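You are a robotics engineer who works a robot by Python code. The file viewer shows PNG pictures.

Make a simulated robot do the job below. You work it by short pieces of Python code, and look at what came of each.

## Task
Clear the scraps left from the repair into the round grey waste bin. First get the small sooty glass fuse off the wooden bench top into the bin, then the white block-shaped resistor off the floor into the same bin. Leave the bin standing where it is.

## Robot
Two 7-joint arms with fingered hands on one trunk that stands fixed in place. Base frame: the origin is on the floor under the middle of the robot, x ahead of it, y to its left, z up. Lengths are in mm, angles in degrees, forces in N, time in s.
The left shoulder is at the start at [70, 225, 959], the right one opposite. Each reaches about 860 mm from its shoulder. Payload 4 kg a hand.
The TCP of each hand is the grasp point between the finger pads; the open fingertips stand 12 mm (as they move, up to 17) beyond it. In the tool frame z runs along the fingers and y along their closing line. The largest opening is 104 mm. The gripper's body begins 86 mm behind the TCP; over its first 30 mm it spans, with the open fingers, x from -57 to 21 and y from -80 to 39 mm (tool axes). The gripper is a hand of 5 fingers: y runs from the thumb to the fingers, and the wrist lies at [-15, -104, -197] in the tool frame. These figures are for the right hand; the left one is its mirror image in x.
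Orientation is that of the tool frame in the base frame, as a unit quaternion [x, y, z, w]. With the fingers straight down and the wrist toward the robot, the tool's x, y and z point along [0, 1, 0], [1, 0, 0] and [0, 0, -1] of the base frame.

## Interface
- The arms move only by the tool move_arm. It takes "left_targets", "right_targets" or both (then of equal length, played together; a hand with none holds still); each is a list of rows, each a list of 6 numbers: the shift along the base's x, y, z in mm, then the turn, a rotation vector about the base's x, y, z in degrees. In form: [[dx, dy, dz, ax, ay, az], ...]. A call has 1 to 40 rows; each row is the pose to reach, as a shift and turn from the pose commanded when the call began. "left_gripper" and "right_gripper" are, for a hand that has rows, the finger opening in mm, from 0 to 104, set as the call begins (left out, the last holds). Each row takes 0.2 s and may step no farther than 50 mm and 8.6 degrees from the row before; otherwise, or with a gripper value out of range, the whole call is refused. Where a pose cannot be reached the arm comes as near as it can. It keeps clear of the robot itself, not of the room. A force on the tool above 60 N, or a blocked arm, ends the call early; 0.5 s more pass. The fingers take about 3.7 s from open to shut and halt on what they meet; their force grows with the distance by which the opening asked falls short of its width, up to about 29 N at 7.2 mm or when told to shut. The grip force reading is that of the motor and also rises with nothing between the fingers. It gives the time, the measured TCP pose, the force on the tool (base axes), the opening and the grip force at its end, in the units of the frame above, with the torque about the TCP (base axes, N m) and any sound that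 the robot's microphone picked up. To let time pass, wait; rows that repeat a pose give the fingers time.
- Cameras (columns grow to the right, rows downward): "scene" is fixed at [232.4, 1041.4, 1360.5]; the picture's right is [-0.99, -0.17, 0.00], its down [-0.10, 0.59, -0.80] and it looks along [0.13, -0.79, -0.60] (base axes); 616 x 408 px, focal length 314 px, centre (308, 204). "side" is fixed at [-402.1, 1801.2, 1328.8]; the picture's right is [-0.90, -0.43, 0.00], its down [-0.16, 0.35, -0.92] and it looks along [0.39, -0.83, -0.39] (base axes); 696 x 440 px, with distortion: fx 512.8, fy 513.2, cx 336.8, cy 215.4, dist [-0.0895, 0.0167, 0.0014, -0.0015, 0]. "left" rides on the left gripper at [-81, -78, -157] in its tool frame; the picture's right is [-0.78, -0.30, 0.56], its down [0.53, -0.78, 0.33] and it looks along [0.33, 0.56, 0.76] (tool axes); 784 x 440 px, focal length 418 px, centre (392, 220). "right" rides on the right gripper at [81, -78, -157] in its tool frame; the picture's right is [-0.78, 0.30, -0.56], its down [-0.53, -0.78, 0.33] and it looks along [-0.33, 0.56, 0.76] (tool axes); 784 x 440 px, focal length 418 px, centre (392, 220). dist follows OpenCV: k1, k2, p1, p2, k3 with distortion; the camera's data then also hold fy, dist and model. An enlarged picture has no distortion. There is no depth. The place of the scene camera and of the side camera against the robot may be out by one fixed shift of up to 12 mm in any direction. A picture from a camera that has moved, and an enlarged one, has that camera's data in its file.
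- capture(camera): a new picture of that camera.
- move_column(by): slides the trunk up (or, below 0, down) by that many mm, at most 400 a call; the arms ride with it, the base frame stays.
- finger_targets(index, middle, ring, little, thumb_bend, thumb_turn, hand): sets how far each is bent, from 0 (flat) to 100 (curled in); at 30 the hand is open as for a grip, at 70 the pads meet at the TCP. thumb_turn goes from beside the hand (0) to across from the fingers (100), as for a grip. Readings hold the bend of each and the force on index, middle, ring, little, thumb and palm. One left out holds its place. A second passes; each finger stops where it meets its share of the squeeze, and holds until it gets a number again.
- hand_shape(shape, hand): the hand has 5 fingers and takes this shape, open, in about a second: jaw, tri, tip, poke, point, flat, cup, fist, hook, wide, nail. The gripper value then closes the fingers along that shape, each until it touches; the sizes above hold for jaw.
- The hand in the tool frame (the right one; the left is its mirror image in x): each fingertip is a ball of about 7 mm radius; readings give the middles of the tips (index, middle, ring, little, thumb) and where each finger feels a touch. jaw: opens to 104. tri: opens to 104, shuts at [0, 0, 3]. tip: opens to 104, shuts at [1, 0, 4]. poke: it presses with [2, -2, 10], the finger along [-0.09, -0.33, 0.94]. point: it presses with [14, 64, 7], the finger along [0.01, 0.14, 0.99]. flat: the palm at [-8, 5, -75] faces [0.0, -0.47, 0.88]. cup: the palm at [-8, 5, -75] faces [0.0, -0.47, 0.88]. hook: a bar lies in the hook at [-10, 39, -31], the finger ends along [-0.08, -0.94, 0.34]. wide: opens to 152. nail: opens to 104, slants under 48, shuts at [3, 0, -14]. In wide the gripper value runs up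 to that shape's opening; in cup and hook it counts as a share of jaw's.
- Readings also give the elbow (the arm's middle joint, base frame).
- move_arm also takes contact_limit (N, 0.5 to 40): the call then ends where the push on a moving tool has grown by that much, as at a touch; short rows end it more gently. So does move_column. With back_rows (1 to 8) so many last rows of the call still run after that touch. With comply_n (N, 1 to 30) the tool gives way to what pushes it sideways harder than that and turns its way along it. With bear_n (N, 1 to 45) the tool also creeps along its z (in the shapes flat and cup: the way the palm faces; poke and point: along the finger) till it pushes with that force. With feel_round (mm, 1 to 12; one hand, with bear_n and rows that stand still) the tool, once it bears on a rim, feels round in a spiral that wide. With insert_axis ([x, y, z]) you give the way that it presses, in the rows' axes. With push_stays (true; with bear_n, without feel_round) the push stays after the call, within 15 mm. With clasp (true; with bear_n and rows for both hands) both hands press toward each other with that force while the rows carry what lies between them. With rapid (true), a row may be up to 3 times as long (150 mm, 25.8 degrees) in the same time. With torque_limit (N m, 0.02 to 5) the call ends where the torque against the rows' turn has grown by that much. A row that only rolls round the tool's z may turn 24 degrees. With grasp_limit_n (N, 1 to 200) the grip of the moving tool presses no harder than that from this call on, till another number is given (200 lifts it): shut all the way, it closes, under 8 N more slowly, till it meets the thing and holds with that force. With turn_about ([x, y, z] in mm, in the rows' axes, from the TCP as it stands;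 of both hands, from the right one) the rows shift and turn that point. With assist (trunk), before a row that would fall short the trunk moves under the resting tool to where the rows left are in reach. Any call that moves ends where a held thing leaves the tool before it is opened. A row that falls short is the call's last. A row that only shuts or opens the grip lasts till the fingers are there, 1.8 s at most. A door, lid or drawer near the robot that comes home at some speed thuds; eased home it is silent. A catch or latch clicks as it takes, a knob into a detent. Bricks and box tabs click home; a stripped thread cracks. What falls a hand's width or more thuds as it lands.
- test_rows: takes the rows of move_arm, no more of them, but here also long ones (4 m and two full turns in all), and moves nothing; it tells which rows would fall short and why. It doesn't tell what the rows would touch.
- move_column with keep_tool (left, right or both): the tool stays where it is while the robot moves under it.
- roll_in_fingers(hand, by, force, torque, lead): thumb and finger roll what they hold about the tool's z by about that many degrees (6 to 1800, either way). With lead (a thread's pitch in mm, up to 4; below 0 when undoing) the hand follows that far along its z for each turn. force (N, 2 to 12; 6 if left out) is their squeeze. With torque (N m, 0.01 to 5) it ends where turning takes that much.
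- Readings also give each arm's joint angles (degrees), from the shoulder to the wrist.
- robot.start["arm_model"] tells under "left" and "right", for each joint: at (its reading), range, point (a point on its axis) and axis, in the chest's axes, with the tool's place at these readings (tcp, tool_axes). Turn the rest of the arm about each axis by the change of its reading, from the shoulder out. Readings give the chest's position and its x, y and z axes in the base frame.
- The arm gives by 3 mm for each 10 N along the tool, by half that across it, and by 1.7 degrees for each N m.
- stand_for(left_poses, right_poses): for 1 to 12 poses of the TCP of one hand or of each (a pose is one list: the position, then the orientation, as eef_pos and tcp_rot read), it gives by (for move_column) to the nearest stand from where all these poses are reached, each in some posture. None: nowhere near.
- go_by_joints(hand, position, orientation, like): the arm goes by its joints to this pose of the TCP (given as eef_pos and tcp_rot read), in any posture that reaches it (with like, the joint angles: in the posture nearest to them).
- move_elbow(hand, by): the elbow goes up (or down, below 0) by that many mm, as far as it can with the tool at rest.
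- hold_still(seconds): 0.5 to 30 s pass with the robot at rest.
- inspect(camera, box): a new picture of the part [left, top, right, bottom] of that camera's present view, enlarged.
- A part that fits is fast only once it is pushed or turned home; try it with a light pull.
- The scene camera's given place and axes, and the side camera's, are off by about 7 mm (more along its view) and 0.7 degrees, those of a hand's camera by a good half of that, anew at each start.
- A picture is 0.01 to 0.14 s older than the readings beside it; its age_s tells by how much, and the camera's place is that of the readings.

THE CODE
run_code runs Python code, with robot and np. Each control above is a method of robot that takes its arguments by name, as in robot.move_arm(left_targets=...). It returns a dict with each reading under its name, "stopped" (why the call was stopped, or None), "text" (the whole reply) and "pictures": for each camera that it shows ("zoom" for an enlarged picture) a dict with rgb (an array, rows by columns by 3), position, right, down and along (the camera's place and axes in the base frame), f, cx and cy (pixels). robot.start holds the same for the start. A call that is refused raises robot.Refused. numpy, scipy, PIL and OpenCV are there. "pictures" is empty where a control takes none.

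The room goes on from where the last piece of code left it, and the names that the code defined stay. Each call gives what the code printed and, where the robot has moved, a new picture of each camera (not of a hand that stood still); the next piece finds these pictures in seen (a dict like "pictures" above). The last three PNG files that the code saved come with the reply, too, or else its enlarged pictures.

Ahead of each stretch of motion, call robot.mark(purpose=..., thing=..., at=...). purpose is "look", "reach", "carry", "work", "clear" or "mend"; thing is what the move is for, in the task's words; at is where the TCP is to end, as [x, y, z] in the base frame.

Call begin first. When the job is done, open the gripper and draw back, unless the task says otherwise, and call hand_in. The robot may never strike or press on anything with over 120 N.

Request:
begin()

```text
The code runs in /workdir/runs/start0.
t: 0.0
left_eef_pos: [360.4, 414.7, 1105.4]
left_tcp_rot: [0.708, 0.706, 0.0, 0.0]
left_wrist_force: [0.4, 0.5, 0.7]
left_moment: [0.01, 0.0, -0.01]
left_grip_width: 103.6
left_finger_force: 0.1
left_shape: jaw
left_bend: [30.0, 30.0, 30.0, 30.0, 30.0, 97.0]
left_finger forces: [0.1, 0.1, 0.0, 0.0, 0.0, 0.1]
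left_fingertips: [[-5.6, 58.4, 3.0], [11.4, 59.2, 3.8], [28.4, 59.6, -0.3], [42.0, 57.6, -18.6], [0.8, -58.5, 1.8]]
left_joint angles: [8.2, 108.7, 44.7, 100.2, 109.0, -100.9, 23.3]
left_elbow: [68.5, 534.7, 1076.9]
right_eef_pos: [470.0, 47.6, 1171.7]
right_tcp_rot: [0.707, 0.707, 0.0, 0.0]
right_wrist_force: [-0.7, -0.5, -0.4]
right_moment: [-0.03, 0.04, 0.01]
right_grip_width: 103.7
right_finger_force: 0.0
right_shape: jaw
right_bend: [30.0, 30.0, 30.0, 30.0, 30.0, 97.0]
right_finger forces: [0.1, 0.0, 0.0, 0.1, 0.0, 0.1]
right_fingertips: [[5.9, 57.8, 2.8], [-10.6, 58.8, 4.7], [-28.0, 58.6, 0.0], [-43.0, 56.9, -19.4], [-0.3, -59.1, 1.0]]
right_joint angles: [135.9, 2.3, -74.9, 62.7, -89.0, 107.8, -118.3]
right_elbow: [298.9, -217.6, 1198.1]
trunk travel left (down, up): [-454.0, 486.0]
chest position: [0.5, -0.2, 958.6]
chest axes: [[1.0, 0.0, -0.0001], [0.0, 1.0, -0.0002], [0.0001, 0.0002, 1.0]]
at 0 s; pictures: scene, right, left, side
```

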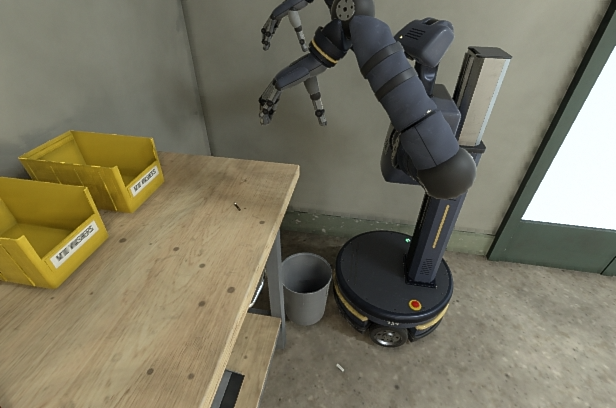

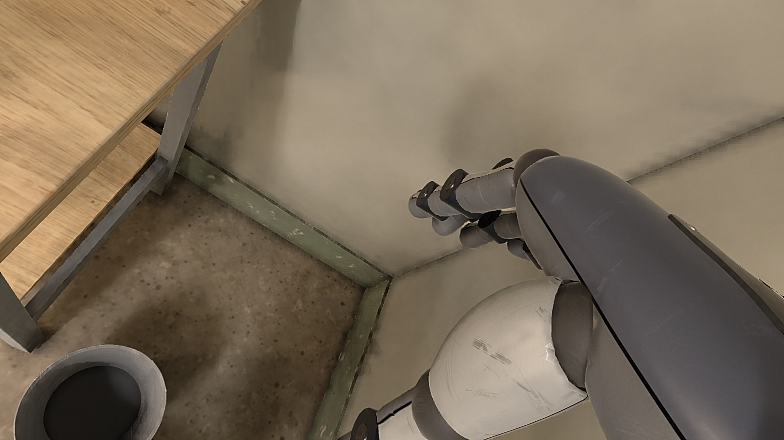

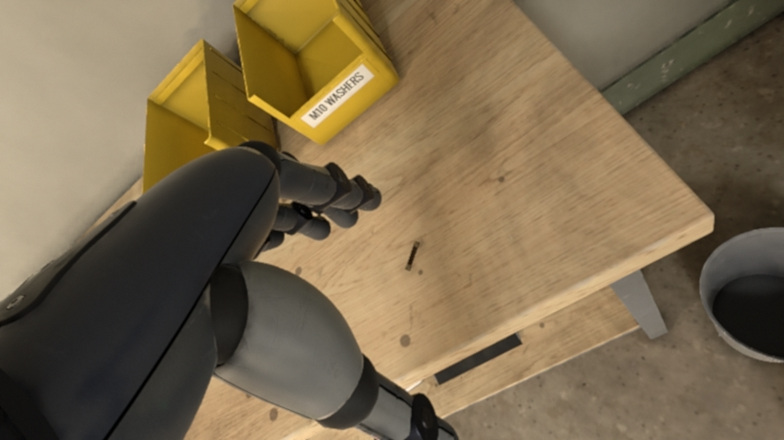

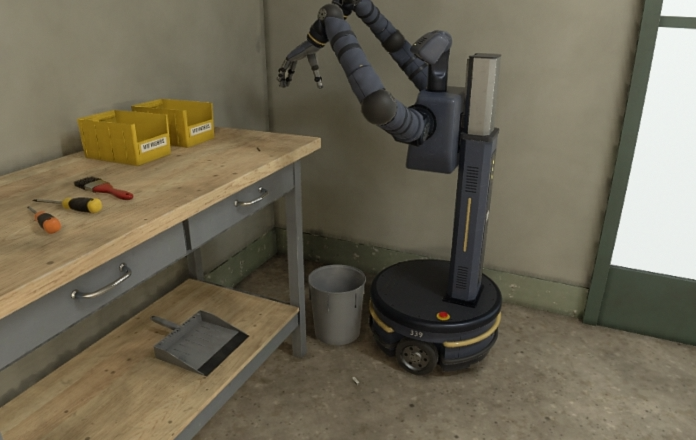

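```python
import json
s=robot.start
print(s.keys())
for k,p in s['pictures'].items():
    print(k,{a:(b if a!='rgb' else b.shape) for a,b in p.items()})
print(json.dumps(s['arm_model'],default=lambda o:np.array(o).tolist()))
Z={}
Z['l_f']=robot.inspect(camera='left',box=[372,226,452,286])['pictures']['zoom']
Z['sc_f']=robot.inspect(camera='scene',box=[207,186,267,226])['pictures']['zoom']
Z['sc_r']=robot.inspect(camera='scene',box=[310,348,370,388])['pictures']['zoom']
for k,p in Z.items():
    print(k,{a:(b if a!='rgb' else b.shape) for a,b in p.items()})
```

```text
dict_keys(['stopped', 'text', 't', 'left_eef_pos', 'left_tcp_rot', 'left_wrist_force', 'left_moment', 'left_grip_width', 'left_finger_force', 'left_shape', 'left_bend', 'left_finger forces', 'left_fingertips', 'left_joint angles', 'left_elbow', 'right_eef_pos', 'right_tcp_rot', 'right_wrist_force', 'right_moment', 'right_grip_width', 'right_finger_force', 'right_shape', 'right_bend', 'right_finger forces', 'right_fingertips', 'right_joint angles', 'right_elbow', 'trunk travel left (down, up)', 'chest position', 'chest axes', 'pictures', 'arm_model'])
scene {'position': array([ 232.4, 1041.4, 1360.5]), 'right': array([-0.9857, -0.1682,  0.    ]), 'down': array([-0.1014,  0.5943, -0.7978]), 'along': array([ 0.1342, -0.7864, -0.6029]), 'f': 313.8, 'cx': 308.0, 'cy': 204.0, 'age_s': 0.048, 'rgb': (408, 616, 3)}
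right {'position': array([ 391.8,  128.4, 1330.5]), 'right': array([ 0.2968, -0.7767,  0.5557]), 'down': array([-0.7782, -0.5339, -0.3307]), 'along': array([ 0.5536, -0.3342, -0.7628]), 'f': 418.0, 'cx': 392.0, 'cy': 220.0, 'age_s': 0.033, 'rgb': (440, 784, 3)}
left {'position': array([ 283.9,  333.7, 1262.9]), 'right': array([-0.297 , -0.7749, -0.5579]), 'down': array([-0.7756,  0.5365, -0.3324]), 'along': array([ 0.5568,  0.334 , -0.7605]), 'f': 418.0, 'cx': 392.0, 'cy': 220.0, 'age_s': 0.038, 'rgb': (440, 784, 3)}
side {'position': array([-402.1, 1801.2, 1328.8]), 'right': array([-0.9043, -0.4268,  0.    ]), 'down': array([-0.1645,  0.3486, -0.9227]), 'along': array([ 0.3939, -0.8345, -0.3854]), 'f': 512.8, 'cx': 336.8, 'cy': 215.4, 'fy': 513.2, 'dist': array([-0.0895,  0.0167,  0.0014, -0.0015,  0.    ]), 'model': 'radial', 'age_s': 0.093, 'rgb': (440, 696, 3)}
{"left": {"at": [8.21, 108.68, 44.72, 100.18, 108.98, -100.86, 23.28], "range": [[-66.0, 170.0], [-23.0, 147.0], [-147.0, 147.0], [2.0, 144.0], [-164.0, 164.0], [-115.0, 115.0], [-172.0, 172.0]], "point": [[69.9, 154.8, 0.1], [69.9, 224.8, 0.1], [65.3, 318.6, 31.5], [66.9, 532.9, 120.0], [128.3, 512.1, 197.7], [256.2, 430.0, 343.8], [289.3, 430.0, 299.9]], "axis": [[0.0, -1.0, -0.0002], [0.9897, 0.0, 0.1429], [0.0458, -0.9473, -0.3172], [0.7926, 0.2277, -0.5656], [-0.6065, 0.3895, -0.6931], [-0.3168, -0.918, -0.2386], [-0.6019, 0.0002, 0.7986]], "slides": [false, false, false, false, false, false, false], "tcp": [360.7, 415.0, 146.6], "tool_axes": [[0.0014, 1.0, 0.0008], [1.0, -0.0014, 0.0001], [0.0001, 0.0008, -1.0]]}, "right": {"at": [135.85, 2.32, -74.87, 62.73, -89.05, 107.76, -118.27], "range": [[-66.0, 170.0], [-23.0, 147.0], [-147.0, 147.0], [2.0, 144.0], [-164.0, 164.0], [-115.0, 115.0], [-172.0, 172.0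]], "point": [[69.9, -155.2, 0.0], [69.9, -225.2, 0.0], [138.8, -229.2, 71.0], [296.3, -219.3, 240.8], [327.7, -145.7, 302.8], [364.9, 31.1, 411.4], [398.0, 31.1, 367.5]], "axis": [[0.0, -1.0, -0.0002], [0.7176, 0.0001, -0.6964], [0.6959, -0.0407, 0.717], [-0.7001, -0.2609, 0.6646], [0.1766, 0.8386, 0.5153], [-0.7034, 0.4737, -0.5299], [0.6019, 0.0002, -0.7986]], "slides": [false, false, false, false, false, false, false], "tcp": [469.3, 46.1, 214.2], "tool_axes": [[-0.0001, 1.0, 0.0002], [1.0, 0.0001, 0.0001], [0.0001, 0.0002, -1.0]]}}
l_f {'position': array([ 283.9,  333.7, 1262.9]), 'right': array([-0.297 , -0.7749, -0.5579]), 'down': array([-0.7756,  0.5365, -0.3324]), 'along': array([ 0.5568,  0.334 , -0.7605]), 'f': 3065.4, 'cx': 245.3, 'cy': -44.0, 'age_s': 0.038, 'rgb': (440, 784, 3)}
sc_f {'position': array([ 232.4, 1041.4, 1360.5]), 'right': array([-0.9857, -0.1682,  0.    ]), 'down': array([-0.1014,  0.5943, -0.7978]), 'along': array([ 0.1342, -0.7864, -0.6029]), 'f': 3200.6, 'cx': 1032.2, 'cy': 183.6, 'age_s': 0.048, 'rgb': (408, 616, 3)}
sc_r {'position': array([ 232.4, 1041.4, 1360.5]), 'right': array([-0.9857, -0.1682,  0.    ]), 'down': array([-0.1014,  0.5943, -0.7978]), 'along': array([ 0.1342, -0.7864, -0.6029]), 'f': 3200.6, 'cx': -18.4, 'cy': -1468.8, 'age_s': 0.048, 'rgb': (408, 616, 3)}
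at 0 s; pictures: 002_zoom.png, 003_zoom.png, 004_zoom.png
```

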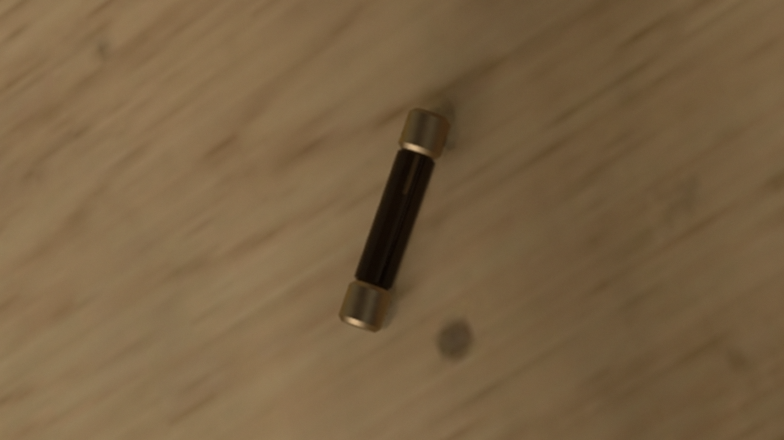

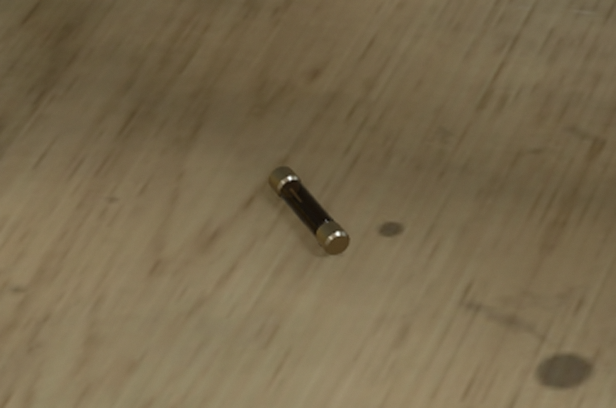

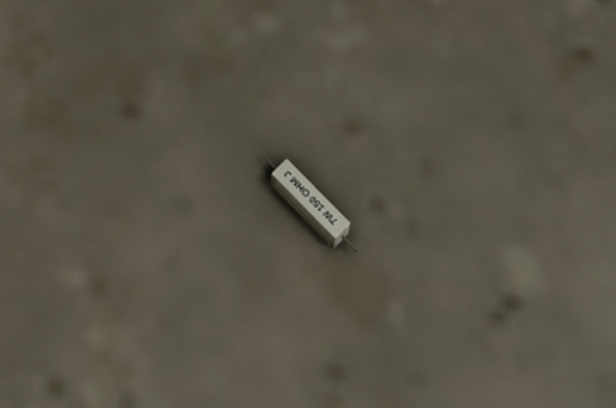

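```python
Z['si_f']=robot.inspect(camera='side',box=[228,130,288,168])['pictures']['zoom']
Z['si_r']=robot.inspect(camera='side',box=[326,361,386,399])['pictures']['zoom']
Z['si_b']=robot.inspect(camera='side',box=[250,245,440,365])['pictures']['zoom']
```

```text
at 0 s; pictures: 005_zoom.png, 006_zoom.png, 007_zoom.png
```

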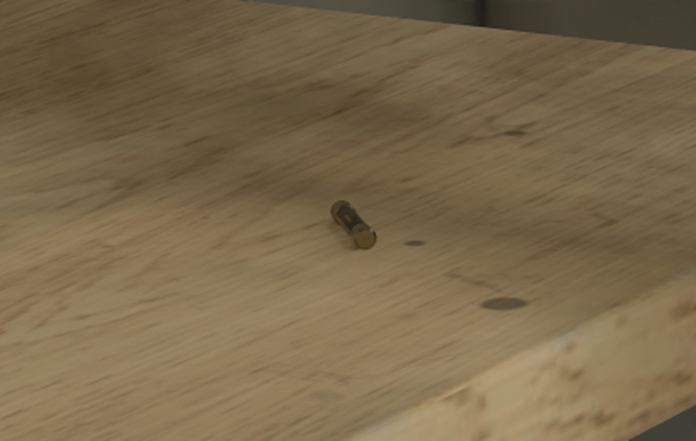

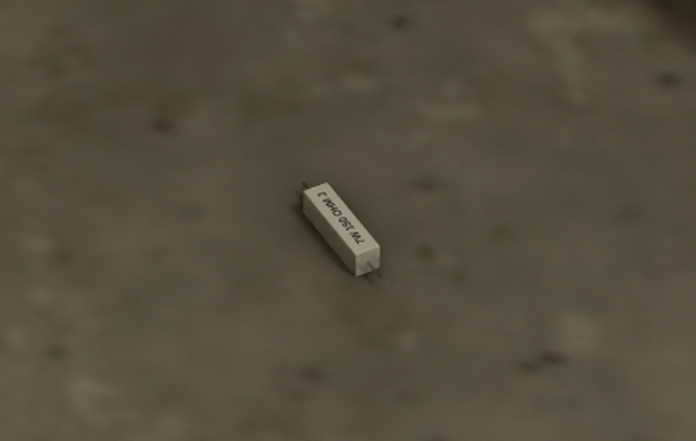

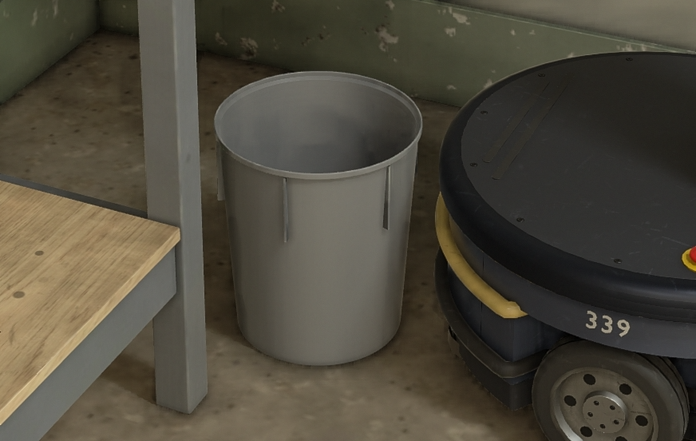

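```python
Z['sc_b']=robot.inspect(camera='scene',box=[235,235,385,335])['pictures']['zoom']
Z['l_b']=robot.inspect(camera='left',box=[504,205,784,365])['pictures']['zoom']
Z['r_b']=robot.inspect(camera='right',box=[0,300,250,440])['pictures']['zoom']
```

```text
at 0 s; pictures: 008_zoom.png, 009_zoom.png, 010_zoom.png
```

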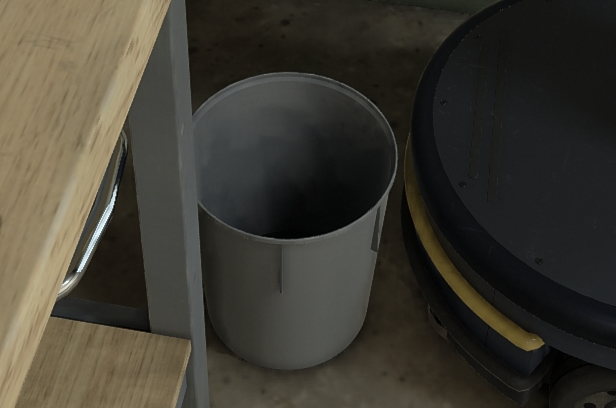

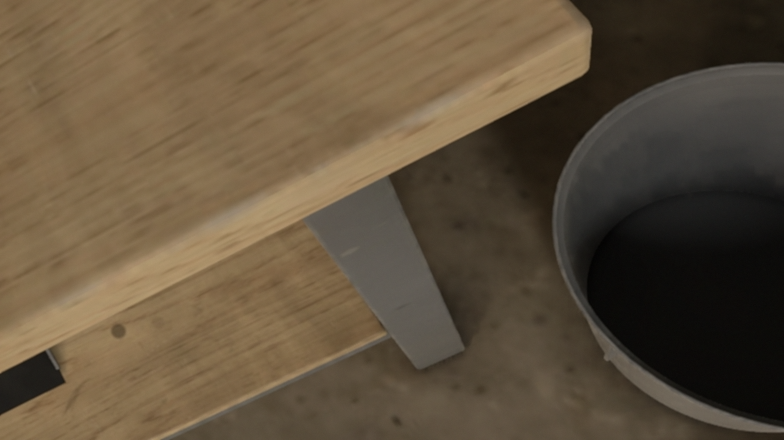

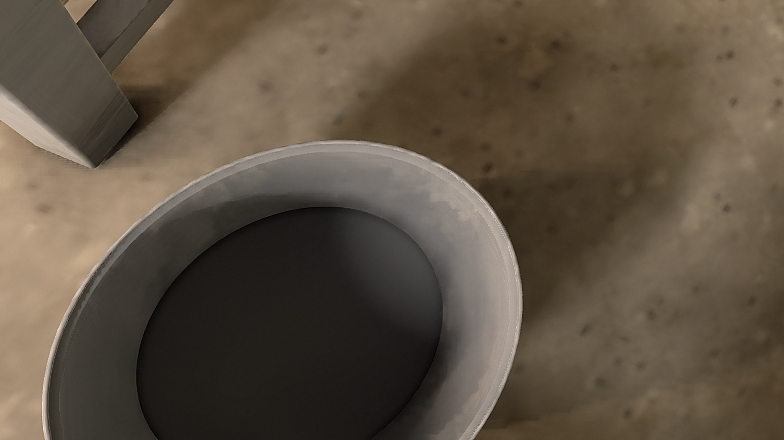

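```python
from scipy.spatial.transform import Rotation as R, Slerp
from scipy.optimize import least_squares
np.set_printoptions(precision=1,suppress=True,linewidth=150)
def ray(p,u,v):
    d=p['along']+p['right']*(u-p['cx'])/p['f']+p['down']*(v-p['cy'])/p.get('fy',p['f'])
    return np.array(p['position'],float),d/np.linalg.norm(d)
def tri(*rs):
    A=np.zeros((3,3));b=np.zeros(3)
    for o,d in rs:
        M=np.eye(3)-np.outer(d,d);A+=M;b+=M@o
    x=np.linalg.solve(A,b)
    return x,np.array([np.linalg.norm(np.cross(x-o,d)) for o,d in rs])
def onz(p,u,v,z):
    o,d=ray(p,u,v);return o+d*(z-o[2])/d[2]
def proj(p,X):
    d=np.array(X)-p['position'];z=d@p['along']
    return np.stack([p['cx']+p['f']*(d@p['right'])/z,p['cy']+p.get('fy',p['f'])*(d@p['down'])/z],-1)
fa=tri(ray(Z['l_f'],425,132),ray(Z['sc_f'],284,180),ray(Z['si_f'],342,212))
fb=tri(ray(Z['l_f'],366,305),ray(Z['sc_f'],333,237),ray(Z['si_f'],363,235))
print('fuse',fa,fb,np.linalg.norm(fa[0]-fb[0]))
print('spot',tri(ray(Z['l_f'],454,340),ray(Z['sc_f'],391,229),ray(Z['si_f'],414,243)))
print('spot l-sc',tri(ray(Z['l_f'],454,340),ray(Z['sc_f'],391,229)))
print('spot l-si',tri(ray(Z['l_f'],454,340),ray(Z['si_f'],414,243)))
# resistor top corners
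sc=[(272,174),(287,158),(351,223),(335,238)]
si=[(304,191),(326,182),(380,247),(356,255)]
for a,b in zip(sc,si):
    print('res',tri(ray(Z['sc_r'],*a),ray(Z['si_r'],*b)),onz(Z['sc_r'],*a,9.5),onz(Z['si_r'],*b,9.5))
rim={'si_b':[(215,122),(320,71),(422,123),(318,178),(250,166),(390,161),(260,79),(380,80)],
'sc_b':[(290,72),(398,160),(285,243),(220,222),(360,218),(230,87),(350,87)],
'l_b':[(553,215),(760,62),(620,103),(590,320),(700,400)],
'r_b':[(345,140),(522,300),(42,410),(200,177),(100,263),(470,185),(495,405)]}
def res(q,keys):
    out=[]
    for k in keys:
        for u,v in rim[k]:
            X=onz(Z[k],u,v,q[2]);out.append(np.hypot(X[0]-q[0],X[1]-q[1])-q[3])
    return out
r=least_squares(res,[380,0,280,110],args=(list(rim),));print('bin',r.x,r.fun)
for k in rim:
    rr=least_squares(lambda q:res([q[0],q[1],r.x[2],q[2]],[k]),[380,0,110]);print(k,rr.x)
P=s['pictures']
print('corner',tri(ray(P['left'],714,215),ray(P['scene'],299,165)))
zb=fa[0][2]-3
for u,v in [(299,165),(250,290),(199,407),(160,152)]:print(onz(P['scene'],u,v,zb))
for u,v in [(714,215),(440,360),(515,0)]:print(onz(P['left'],u,v,zb))
print('leg',onz(Z['l_b'],420,369,0),onz(Z['l_b'],464,349,0),onz(Z['r_b'],95,167,0),onz(Z['r_b'],138,118,0),onz(Z['si_b'],190,414,0))
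```

```text
fuse (array([505.9, 474.9, 900.9]), array([1.8, 4.4, 3.3])) (array([487. , 493.5, 900.9]), array([1.8, 4.3, 3.2])) 26.535050896097925
spot (array([476.6, 484.2, 897.5]), array([1.9, 4.3, 3. ]))
spot l-sc (array([476.9, 484.8, 899.9]), array([2.8, 2.8]))
spot l-si (array([474.7, 485.2, 896.2]), array([1., 1.]))
res (array([216.6, 368.4,   0.6]), array([8., 8.])) [222.7 378.7   9.5] [207.6 370.8   9.5]
res (array([211.3, 361. ,   0.8]), array([7.6, 7.6])) [217.1 371.    9.5] [202.6 363.5   9.5]
res (array([182.4, 383.1,   0.8]), array([7.9, 7.9])) [188.7 393.1   9.5] [173.7 385.1   9.5]
res (array([188.3, 390.1,   0.7]), array([8.1, 8.1])) [194.7 400.2   9.5] [179.4 392.1   9.5]
bin [395.1 110.  263.1 119.3] [-1.   3.1 -0.1  3.8  4.1 -1.1  4.3  4.9 -0.8 -7.   5.1  6.6 -5.3  2.7 -6.5 -0.8 -0.7 -1.1  0.6  0.5 -7.8 -0.   5.5 -5.5 -2.6 -6.2  5.2]
si_b [396.  109.4 121.6]
sc_b [402.9 113.6 119.6]
l_b [394.  110.  119.5]
r_b [385.8 106.5 121.1]
corner (array([391.7, 249.8, 893.7]), array([2.8, 2.8]))
[393.2 255.8 897.9]
[394.9 707.8 897.9]
[402.3 899.4 897.9]
[837.7 249.7 897.9]
[387.7 250.8 897.9]
[386.4 499.3 897.9]
[711.2 247.8 897.9]
leg [442.7 339.7   0. ] [442.9 299.1   0. ] [440.4 294.2   0. ] [480.7 292.5   0. ] [443.  341.5   0. ]
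at 0 s; pictures: none, as the robot has not moved
```

```python
R0=R.from_matrix(np.array([[0,1,0],[1,0,0],[0,0,-1]]).T)
def ori(yaw,tilt=0):
    # yaw: heading of the closing line; tilt>0 brings the wrist over the TCP
    return R.from_euler('z',yaw,degrees=True)*R.from_euler('y',tilt,degrees=True)*R0
print(ori(0,28).apply([15,-104,-197]),ori(0,28).apply([-81,-78,-157]))
AM=s['arm_model']['left']
def fk(q,h):
    pts=np.array(AM['point']+[AM['tcp']],float);ax=np.array(AM['axis'],float);T=np.array(AM['tool_axes'],float)
    for i in range(7):
        r=R.from_rotvec(ax[i]/np.linalg.norm(ax[i])*np.radians(q[i]-AM['at'][i]))
        pts[i+1:]=r.apply(pts[i+1:]-pts[i])+pts[i]
        if i<6: ax[i+1:]=r.apply(ax[i+1:])
        T=r.apply(T)
    return pts+[0,0,h],R.from_matrix(T.T)
lo,hi=np.array(AM['range']).T
def ik(p,r,h,q0,w=0.02):
    def f(q):
        pts,T=fk(q,h)
        return np.r_[pts[-1]-p,(T*r.inv()).as_rotvec()*300,w*(q-q0)]
    o=least_squares(f,np.clip(q0,lo+1,hi-1),bounds=(lo,hi))
    return o.x,np.linalg.norm(o.fun[:6]),fk(o.x,h)[0]
def pose(p,r):return list(map(float,p))+list(map(float,r.as_quat()))
q0=np.array(AM['at'])
q,e,pts=ik([496,484,895],ori(45),959,q0);print('fuse',q,e,pts[3],pts[5])
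for h in (760,660,560):
  for yaw in (45,0,-20):
    qb,e,pts=ik([394,110,110],ori(yaw,25),h,q);print('bin',h,yaw,qb,round(e,1),pts[3],pts[5])
  for yaw in (53,-127):
    qr,e,pts=ik([200,378,0],ori(yaw),h,qb);print('res',h,yaw,qr,round(e,1),pts[3],pts[5])
for ps in ([pose([496,484,895],ori(45))],[pose([394,110,110],ori(0,25))],[pose([200,378,-3],ori(53))],[pose([200,378,-3],ori(-127))],[pose([394,110,110],ori(0,25)),pose([200,378,-3],ori(53))]):
    print(robot.stand_for(left_poses=ps)['text'])
# robot base
for u,v in [(371,290),(440,260),(500,295),(430,320)]:print(onz(P['side'],u,v,260))
```

```text
[  0.7  15.  222.8] [  4.8 -81.  175.2]
fuse [-19.1 108.7  30.2 106.4  74.9 -81.7  71.3] 0.009367327939722978 [ 123.9  534.2 1062.3] [ 411.5  420.7 1092.2]
bin 760 45 [-66.  147.   12.9 122.6  49.2 -26.4 150.3] 278.8 [332.9 400.8 856. ] [355.7 268.1 576. ]
bin 760 0 [ 12.3  15.3 -46.3  72.9  12.2 -62.4  41.6] 0.0 [152.  298.2 448.4] [382.6 125.  332.9]
bin 760 -20 [ 14.3  16.4 -48.8  71.9  18.2 -59.5  21.3] 0.0 [161.8 303.6 452.5] [388.4 128.  332.9]
res 760 53 [-20.6  23.6 -27.7  61.3 -45.8 -39.7 125.6] 0.0 [-21.5 348.5 467.4] [125.1 303.6 197.2]
res 760 -127 [  13.7   22.6  -16.    12.7   63.4  -68.3 -170.9] 0.3 [161.  346.6 466.6] [274.8 452.2 197.5]
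bin 660 45 [-66.  147.   18.5 124.   55.3 -31.6 146.7] 192.7 [333.6 399.2 756.9] [359.4 242.5 489.8]
bin 660 0 [-66.  147.   17.9 123.2  42.6 -25.2 113.6] 188.9 [333.5 399.4 756.8] [362.3 246.5 487.9]
bin 660 -20 [ 16.   23.7 -49.3  93.8  22.1 -76.1  26.8] 0.0 [167.5 343.7 367.4] [388.4 128.  332.9]
res 660 53 [-38.3  10.2   3.3  92.2 -34.8 -38.6  83.2] 0.0 [-115.4  284.6  392.9] [125.1 303.6 197.2]
res 660 -127 [  -8.5   42.9  -24.7   67.3   77.9  -74.5 -140.7] 0.0 [ 51.4 443.5 412.8] [274.9 452.4 197.2]
bin 560 45 [-66.  147.   27.  125.6  63.5 -40.2 142.7] 113.8 [334.5 396.9 658.5] [364.  207.  414.4]
bin 560 0 [-66.  147.    8.8 121.6 164.   15.6 -13.4] 149.2 [332.3 402.  655.4] [352.3 287.6 367.3]
bin 560 -20 [-66.  147.   26.1 123.9  54.2 -28.4  85.8] 107.7 [334.4 397.1 658.3] [371.6 213.  410.9]
res 560 53 [-42.8  46.6 -21.3 115.6 -23.9 -66.4 112.2] 0.0 [-74.3 459.6 377.3] [125.1 303.6 197.2]
res 560 -127 [-66.   95.1  -0.  108.7 -61.2  37.1  42.2] 87.9 [104.9 553.5 553.9] [220.3 473.2 276.9]
by: 0.0
by: -300.0
by: -300.0
by: -400.0
by: -300.0
[235.  130.1 260. ]
[  51.5 -242.1  260. ]
[-239.1  -51.7  260. ]
[-36.8 233.7 260. ]
at 0 s; pictures: scene, side
```

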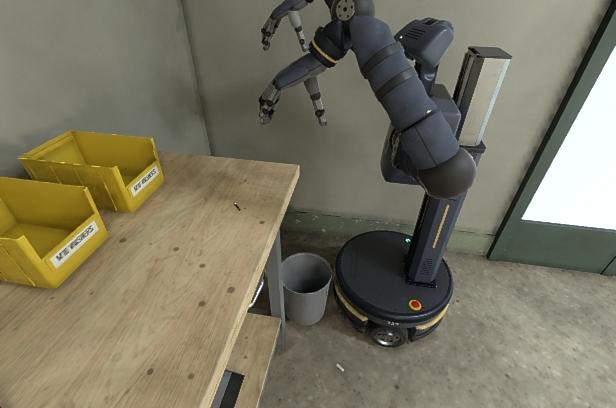

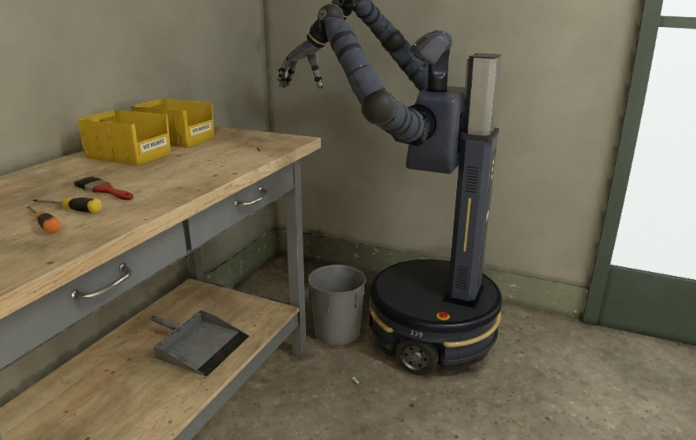

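```python
from scipy.interpolate import CubicSpline, PchipInterpolator
last=s
def cur():return np.array(last['left_eef_pos'],float),R.from_quat(last['left_tcp_rot'])
def path(wps,step=32,astep=6,nmin=3,start=None,ease=True):
    p0,r0=start or cur()
    Ps=np.array([p0]+[w[0] for w in wps],float)
    Vs=np.array([np.zeros(3)]+[(w[1]*r0.inv()).as_rotvec(degrees=True) for w in wps])
    seg=np.maximum(np.linalg.norm(np.diff(Ps,axis=0),axis=1)/step,np.linalg.norm(np.diff(Vs,axis=0),axis=1)/astep)
    t=np.r_[0,np.cumsum(seg)]
    f=PchipInterpolator(t,np.c_[Ps-p0,Vs])
    n=max(nmin,int(np.ceil(t[-1]))+(2 if ease else 0))
    w=np.ones(n)
    if ease:
        w=np.minimum(1,np.minimum(np.arange(1,n+1),np.arange(n,0,-1))/3)
    u=np.cumsum(w)/w.sum()*t[-1]
    return f(np.minimum(u,t[-1])).tolist()
def show(r):
    global last
    last=r
    print('stopped:',r['stopped'])
    print('\n'.join(l for l in r['text'].split('\n') if not l.startswith('right_') and not l.startswith('chest axes')))
tgt=[495,484,950]
rows=path([(tgt,ori(45))],step=18)
print(len(rows),robot.test_rows(left_targets=rows)['text'])
robot.mark(purpose='reach',thing='small sooty glass fuse',at=[495,484,897])
show(robot.hand_shape(shape='nail',hand='left'))
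show(robot.move_arm(left_targets=rows,left_gripper=17))
```

```text
15 every row is in reach
left fingertips at the last pose, as now bent (base frame): [[541.0, 521.0, 947.0], [529.0, 534.0, 946.0], [518.0, 547.0, 950.0], [505.0, 555.0, 969.0], [454.0, 443.0, 948.0]]
stopped: None
t: 0.9
left_eef_pos: [360.4, 414.7, 1105.4]
left_tcp_rot: [0.708, 0.706, 0.0, 0.0]
left_wrist_force: [0.4, -0.4, 0.1]
left_moment: [0.03, 0.03, -0.01]
left_grip_width: 103.2
left_finger_force: 0.0
left_shape: nail
left_bend: [31.0, 90.0, 92.0, 92.0, 30.0, 97.0]
left_finger forces: [0.0, 0.0, 0.1, 0.2, 0.0, 0.0]
left_fingertips: [[-0.7, 58.6, 2.7], [8.9, -3.9, -41.4], [23.9, -8.0, -49.9], [35.7, -9.5, -55.7], [0.8, -58.5, 1.8]]
left_joint angles: [8.2, 108.7, 44.7, 100.2, 109.0, -100.9, 23.3]
left_elbow: [68.5, 534.7, 1076.9]
trunk travel left (down, up): [-454.0, 486.0]
chest position: [0.5, -0.2, 958.6]
stopped: None
t: 4.4
left_eef_pos: [495.8, 485.3, 950.3]
left_tcp_rot: [0.383, 0.924, -0.002, 0.001]
left_wrist_force: [0.0, -0.1, 0.7]
left_moment: [0.0, 0.0, -0.01]
left_grip_width: 17.0
left_finger_force: 0.1
left_shape: nail
left_bend: [73.0, 93.0, 95.0, 96.0, 50.0, 100.0]
left_finger forces: [0.0, 0.0, 0.0, 0.1, 0.1, 0.2]
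left_fingertips: [[-3.6, 16.3, -13.6], [8.2, -4.3, -47.0], [24.8, -6.6, -55.6], [35.5, -7.9, -61.9], [-1.7, -15.9, -14.9]]
left_joint angles: [-13.5, 114.5, 28.8, 101.2, 82.5, -83.0, 66.8]
left_elbow: [119.9, 520.2, 1096.9]
left joints allow a turn about the tool's z of: [140.0, -100.0]
trunk travel left (down, up): [-454.0, 486.0]
chest position: [0.4, -0.1, 958.6]
at 4 s; pictures: scene, left, side
```

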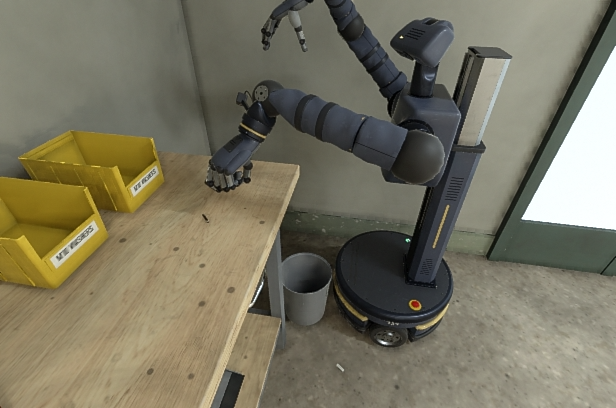

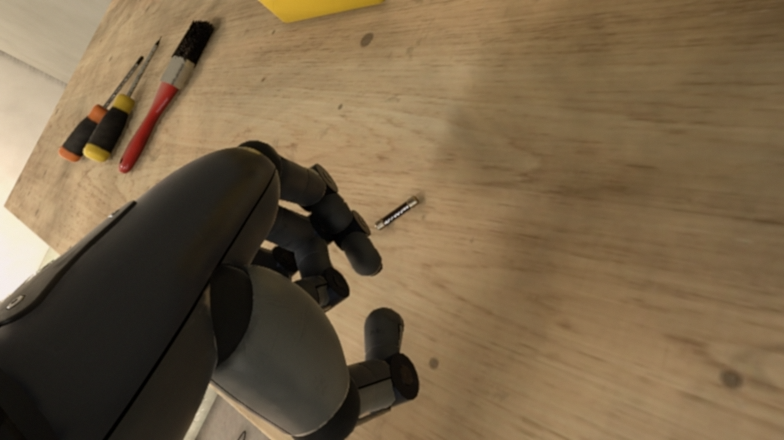

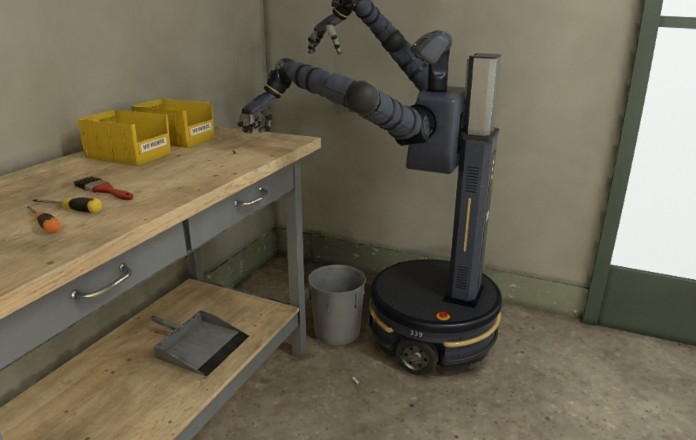

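```python
import time
r=robot.inspect(camera='left',box=[340,175,460,250]);Z['l_f2']=r['pictures']['zoom'];print(r.get('t'))
r=robot.inspect(camera='scene',box=[175,198,235,238]);Z['sc_f2']=r['pictures']['zoom'];print(r.get('t'))
r=robot.inspect(camera='side',box=[204,133,264,171]);Z['si_f2']=r['pictures']['zoom'];print(r.get('t'))
print(onz(seen['left'],398,212,900),onz(seen['scene'],205,218,900))
```

```text
None
None
None
[548.7 543.1 900. ] [559.3 533.2 900. ]
at 4 s; pictures: 021_zoom.png, 022_zoom.png, 023_zoom.png
```

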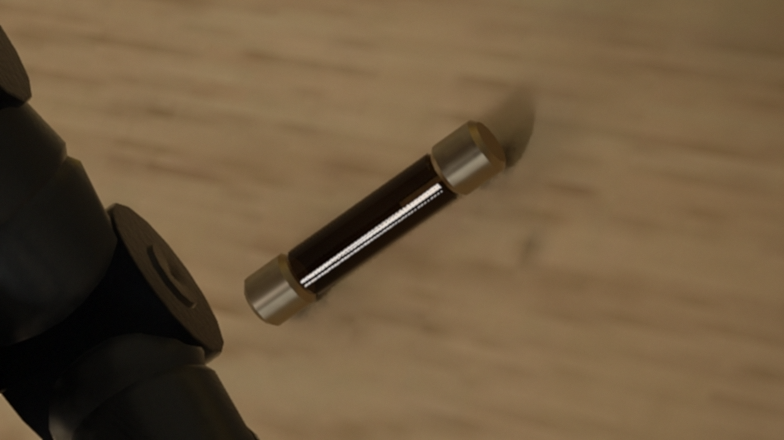

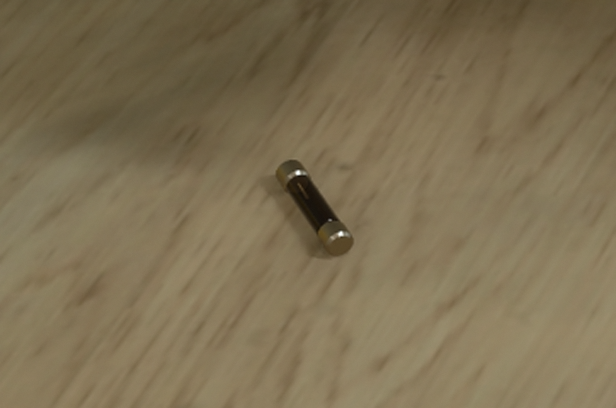

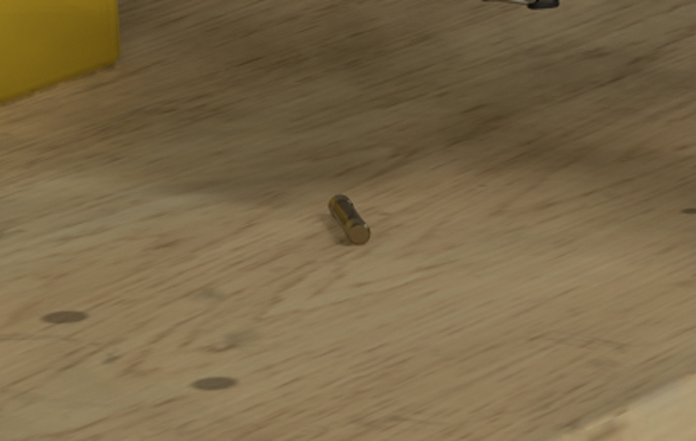

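```python
fa=tri(ray(Z['l_f2'],468,157),ray(Z['sc_f2'],292,174),ray(Z['si_f2'],340,206))
fb=tri(ray(Z['l_f2'],279,289),ray(Z['sc_f2'],336,238),ray(Z['si_f2'],357,231))
print(fa,fb,np.linalg.norm(fa[0]-fb[0]))
for z in (896,898,900,902,904):
    a,b=onz(Z['l_f2'],468,157,z),onz(Z['l_f2'],279,289,z)
    a0,b0=onz(Z['l_f'],425,132,z),onz(Z['l_f'],366,305,z)
    print(z,(a+b)/2,np.linalg.norm(a-b),np.degrees(np.arctan2(*(b-a)[1::-1])),'old',(a0+b0)/2,np.linalg.norm(a0-b0))
for k,k2,u,u2 in (('sc_f','sc_f2',(308.5,208.5),(314,206)),('si_f','si_f2',(352.5,223.5),(348.5,218.5))):
    print(k,onz(Z[k2],*u2,900)-onz(Z[k],*u,900))
Z['l_spot']=robot.inspect(camera='left',box=[280,230,560,390])['pictures']['zoom']
Z['sc_h']=robot.inspect(camera='scene',box=[175,155,280,225])['pictures']['zoom']
Z['si_h']=robot.inspect(camera='side',box=[205,105,300,165])['pictures']['zoom']
print(tri(ray(Z['l_f'],454,340),ray(seen['left'],434,364)))
print(tri(ray(P['left'],501,179.5),ray(seen['left'],731,379)))
p,r=cur()
tips=p+r.apply(last['left_fingertips']);print(tips)
for k in ('l_spot','sc_h','si_h'):print(k,proj(Z[k],tips[[0,4]]))
```

```text
(array([558.8, 531.6, 902.5]), array([2.3, 5.6, 4.3])) (array([539.8, 550.3, 902.4]), array([2.4, 5.5, 4.3])) 26.645883625999907
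896 [548.6 547.2 896. ] 27.50784407573374 135.3065909408431 old [497.8 487.4 896. ] 26.878279647756806
898 [548.2 545.5 898. ] 27.248702822076336 135.3065909408431 old [496.7 486.5 898. ] 26.73176408685327
900 [547.7 543.9 900. ] 26.989561568418935 135.30659094084277 old [495.5 485.7 900. ] 26.585248525949776
902 [547.3 542.3 902. ] 26.730420314761616 135.3065909408429 old [494.3 484.8 902. ] 26.43873296504612
904 [546.8 540.7 904. ] 26.471279061104212 135.3065909408429 old [493.2 484.  904. ] 26.29221740414259
sc_f [55.9 54.5  0. ]
si_f [53.  56.4  0. ]
(array([471.6, 482.3, 903.8]), array([0.3, 0.3]))
(array([511.7, 366.3, 904. ]), array([0.3, 0.3]))
[[ 509.9  494.3  963.9]
 [ 486.9  488.3  997.3]
 [ 473.6  498.4 1005.8]
 [ 465.1  505.1 1012.1]
 [ 485.7  472.9  965.3]]
l_spot [[268.1  82.7]
 [312.8 268.7]]
sc_h [[307.4 190.3]
 [385.4 163. ]]
si_h [[339.6 179.1]
 [414.2 171.1]]
at 4 s; pictures: 024_zoom.png, 025_zoom.png, 026_zoom.png
```

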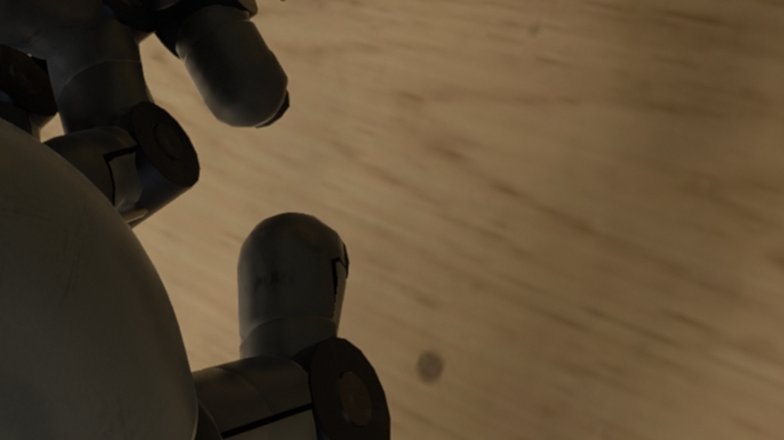

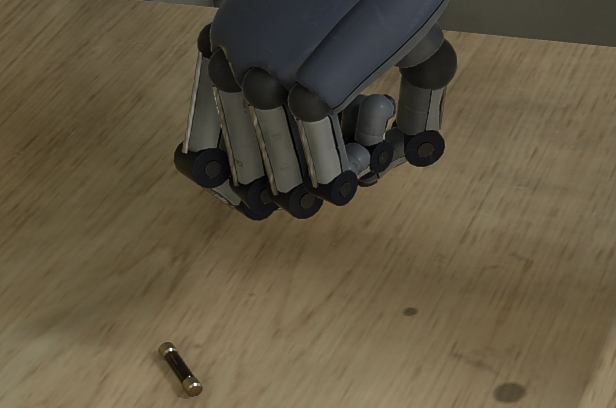

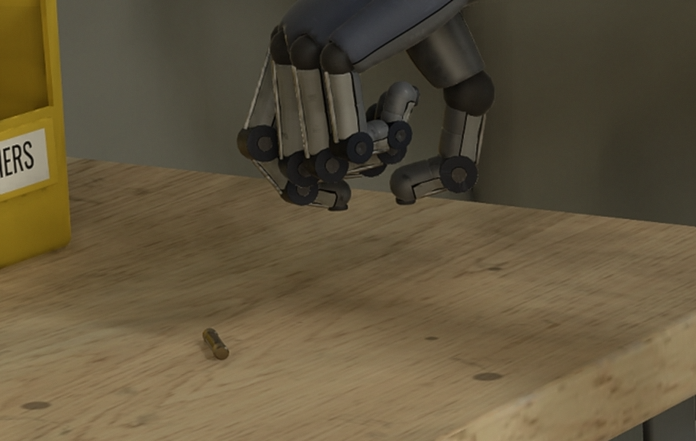

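```python
Z['l1']=seen['left'];Z['l0']=P['left'];Z['sc0']=P['scene']
def camof(k):return 'l' if k.startswith('l') else k[:2]
obs=[('fa0','l_f',425,132),('fa0','sc_f',284,180),('fa0','si_f',342,212),
('fb0','l_f',366,305),('fb0','sc_f',333,237),('fb0','si_f',363,235),
('fa','l_f2',468,157),('fa','sc_f2',292,174),('fa','si_f2',340,206),
('fb','l_f2',279,289),('fb','sc_f2',336,238),('fb','si_f2',357,231),
('sp','l_f',454,340),('sp','sc_f',391,229),('sp','si_f',414,243),('sp','l_spot',430,367),
('sp2','l0',501,179.5),('sp2','l1',731,379),
('sp3','sc_f',564,371),('sp3','si_f',504,304),('sp3','l0',405.5,341),
('ti','l_spot',247,84),('tt','l_spot',292,265),('ti','si_h',335,193),('tt','si_h',407,184)]
for i,(a,b) in enumerate(zip(sc,si)):obs+=[(f'r{i}','sc_r',*a),(f'r{i}','si_r',*b)]
known={'ti':tips[0],'tt':tips[4]}
zknown={f'r{i}':9.5 for i in range(4)}
def adj(p,c):
    M=np.array([p['right'],p['down'],p['along']]).T
    M2=M@R.from_rotvec(c[3:],degrees=True).as_matrix()
    o=dict(p);o['position']=p['position']+M@c[:3];o['right'],o['down'],o['along']=M2.T
    return o
def bundle():
    names=sorted({o[0] for o in obs})
    X0=[known[n] if n in known else tri(*[ray(Z[k],u,v) for m,k,u,v in obs if m==n])[0] for n in names]
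    def un(x):return {'l':x[:6],'sc':x[6:12],'si':x[12:18]},dict(zip(names,x[18:].reshape(-1,3)))
    def f(x):
        C,X=un(x);out=[C['l'][:3]/2.5,C['l'][3:]/.25,C['sc'][:3]/7,C['sc'][3:]/.45,C['si'][:3]/7,C['si'][3:]/.45]
        A={k:adj(Z[k],C[camof(k)]) for k in {o[1] for o in obs}}
        for n,k,u,v in obs:
            sg=max(.7,Z[k]['f']/1500) if camof(k)!='l' else max(.8,Z[k]['f']/600)
            out.append((proj(A[k],X[n])-[u,v])/sg)
        for n in known:out.append((X[n]-known[n])/1.0)
        for n in zknown:out.append([(X[n][2]-zknown[n])/.7])
        for n in ('fa0','fb0','fa','fb'):out.append([(X[n][2]-3.2-X['sp'][2])/.3])
        for n in ('sp2','sp3'):out.append([(X[n][2]-X['sp'][2])/.3])
        return np.concatenate(out)
    o=least_squares(f,np.r_[np.zeros(18),np.ravel(X0)]);print('cost',o.cost,len(o.fun)-len(o.x))
    return un(o.x)
C,X=bundle()
print(C);print(X)
F=(X['fa']+X['fb'])/2;print(F,np.degrees(np.arctan2(*(X['fb']-X['fa'])[1::-1])))
```

```text
cost 5.315300864262697 43
{'l': array([ 3. ,  1. ,  1.9,  0.1, -0.1,  0.1]), 'sc': array([ 6.6,  1.8, -0.6,  0.3,  0.1, -0.5]), 'si': array([ 0.2, -2.7, -5.4,  0. ,  0.1,  0.3])}
{'fa': array([556.3, 528. , 903.9]), 'fa0': array([501.7, 472.6, 903.8]), 'fb': array([537.6, 546.6, 903.7]), 'fb0': array([482.9, 491.1, 903.7]), 'r0': array([208.8, 368.8,   9.5]), 'r1': array([203.5, 361.2,   9.5]), 'r2': array([174.7, 383.1,   9.5]), 'r3': array([180.6, 390.3,   9.5]), 'sp': array([472.5, 481.7, 900.5]), 'sp2': array([512.3, 365.2, 900.5]), 'sp3': array([417.7, 524. , 900.5]), 'ti': array([509.2, 494.7, 964. ]), 'tt': array([486.1, 473.3, 965.5])}
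[547.  537.3 903.8] 135.09980399154554
at 4 s; pictures: none, as the robot has not moved
```

```python
rg=ori(45)
mid=np.array([-2.7,0.2,0])
G=F-rg.apply(mid);G[2]=901
robot.mark(purpose='reach',thing='small sooty glass fuse',at=[float(G[0]),float(G[1]),894])
rows=path([(G+[-4,-4,22],rg),(G,rg)],step=14)
print(np.array(rows)[:,:3])
show(robot.move_arm(left_targets=rows))
Z['l_g']=robot.inspect(camera='left',box=[310,245,470,335])['pictures']['zoom']
Z['si_g']=robot.inspect(camera='side',box=[204,125,264,163])['pictures']['zoom']
```

```text
[[  4.3   4.8  -0.2]
 [ 12.3  13.7  -1.3]
 [ 22.9  25.6  -4.9]
 [ 31.8  35.4 -10.3]
 [ 38.8  43.1 -17.1]
 [ 43.9  48.5 -24.7]
 [ 47.2  51.9 -34.6]
 [ 48.7  53.4 -44.2]
 [ 49.1  53.8 -49.3]]
stopped: None
t: 6.6
left_eef_pos: [544.6, 538.8, 899.5]
left_tcp_rot: [0.383, 0.924, 0.002, -0.002]
left_wrist_force: [0.1, -0.1, 0.1]
left_moment: [-0.02, -0.03, 0.05]
left_grip_width: 17.0
left_finger_force: 0.1
left_shape: nail
left_bend: [73.0, 93.0, 95.0, 96.0, 50.0, 100.0]
left_finger forces: [0.1, 0.0, 0.0, 0.1, 0.0, 0.1]
left_fingertips: [[-3.6, 16.3, -13.6], [8.2, -4.3, -47.0], [24.8, -6.6, -55.6], [35.5, -7.9, -61.9], [-1.7, -15.9, -14.9]]
left_joint angles: [-25.5, 116.1, 27.7, 89.4, 81.1, -70.5, 61.8]
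left_elbow: [154.0, 518.0, 1090.7]
left joints allow a turn about the tool's z of: [120.0, -100.0]
trunk travel left (down, up): [-454.0, 486.0]
chest position: [0.5, -0.2, 958.6]
at 7 s; pictures: scene, left, side, 028_zoom.png, 029_zoom.png
```

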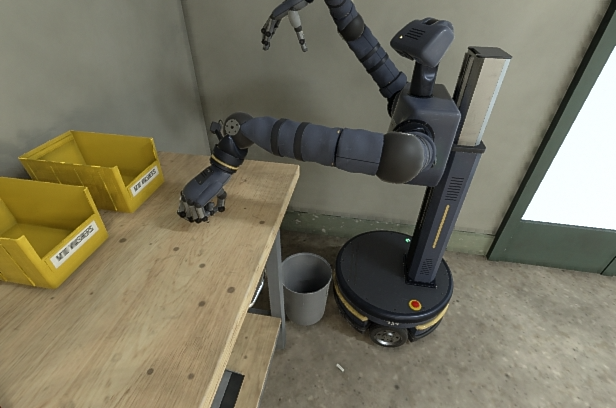

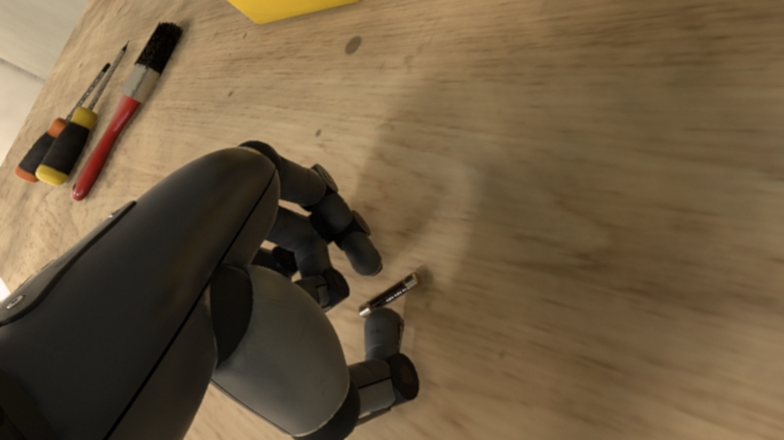

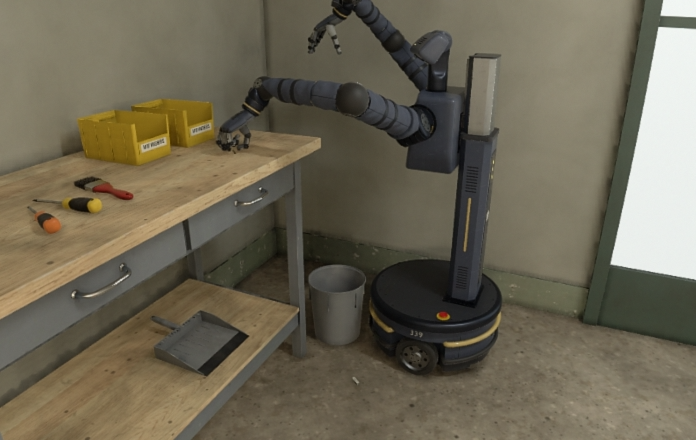

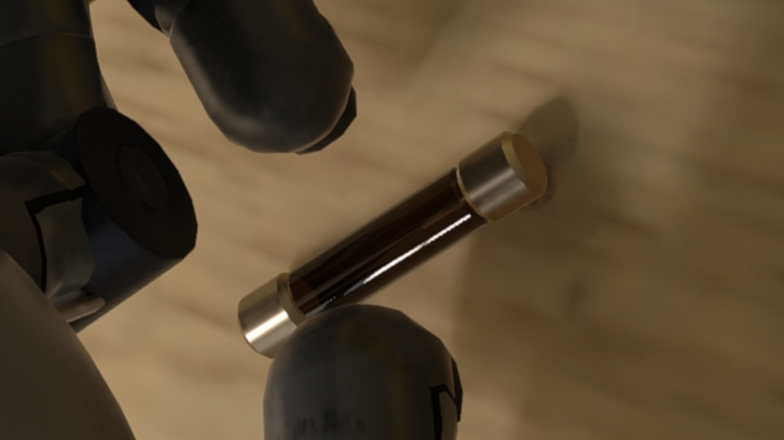

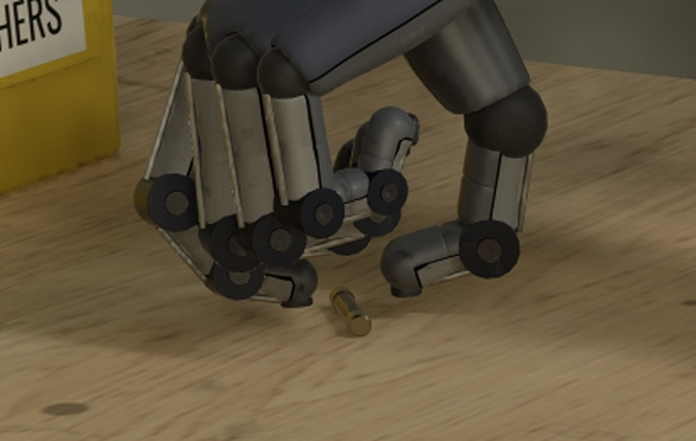

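```python
A=adj(Z['l_g'],C['l'])
m=(onz(A,502,177,903.8)+onz(A,274,315,903.8))/2
p,r=cur();print(m,r.inv().apply(m-p))
z6=[0,0,0,0,0,0]
show(robot.move_arm(left_targets=[z6]*4,bear_n=3))
print(last['left_wrist_force'])
if last['left_wrist_force'][2]>1.5:
    show(robot.move_arm(left_targets=[z6]*5,left_gripper=0,grasp_limit_n=5,bear_n=3))
Z['l_g2']=robot.inspect(camera='left',box=[310,245,470,335])['pictures']['zoom']
Z['si_g2']=robot.inspect(camera='side',box=[204,125,264,163])['pictures']['zoom']
```

```text
[546.4 536.4 903.8] [-2.9 -0.4 -4.3]
stopped: None
t: 7.7
left_eef_pos: [545.0, 539.9, 895.5]
left_tcp_rot: [0.383, 0.924, 0.003, -0.001]
left_wrist_force: [-0.3, -0.6, -0.1]
left_mean force: [0.22, 0.19, -0.23]
left_moment: [0.0, -0.01, -0.02]
left_grip_width: 17.0
left_finger_force: 0.0
left_shape: nail
left_bend: [73.0, 93.0, 95.0, 96.0, 50.0, 100.0]
left_finger forces: [0.0, 0.1, 0.0, 0.1, 0.0, 0.2]
left_fingertips: [[-3.6, 16.3, -13.6], [8.2, -4.3, -47.0], [24.8, -6.6, -55.6], [35.5, -7.9, -61.9], [-1.7, -15.9, -14.9]]
left_joint angles: [-25.9, 116.0, 27.5, 89.6, 80.8, -70.0, 62.2]
left_elbow: [151.5, 518.7, 1089.9]
left joints allow a turn about the tool's z of: [120.0, -100.0]
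trunk travel left (down, up): [-454.0, 486.0]
chest position: [0.5, -0.2, 958.6]
[-0.3, -0.6, -0.1]
at 8 s; pictures: scene, left, side, 032_zoom.png, 033_zoom.png
```

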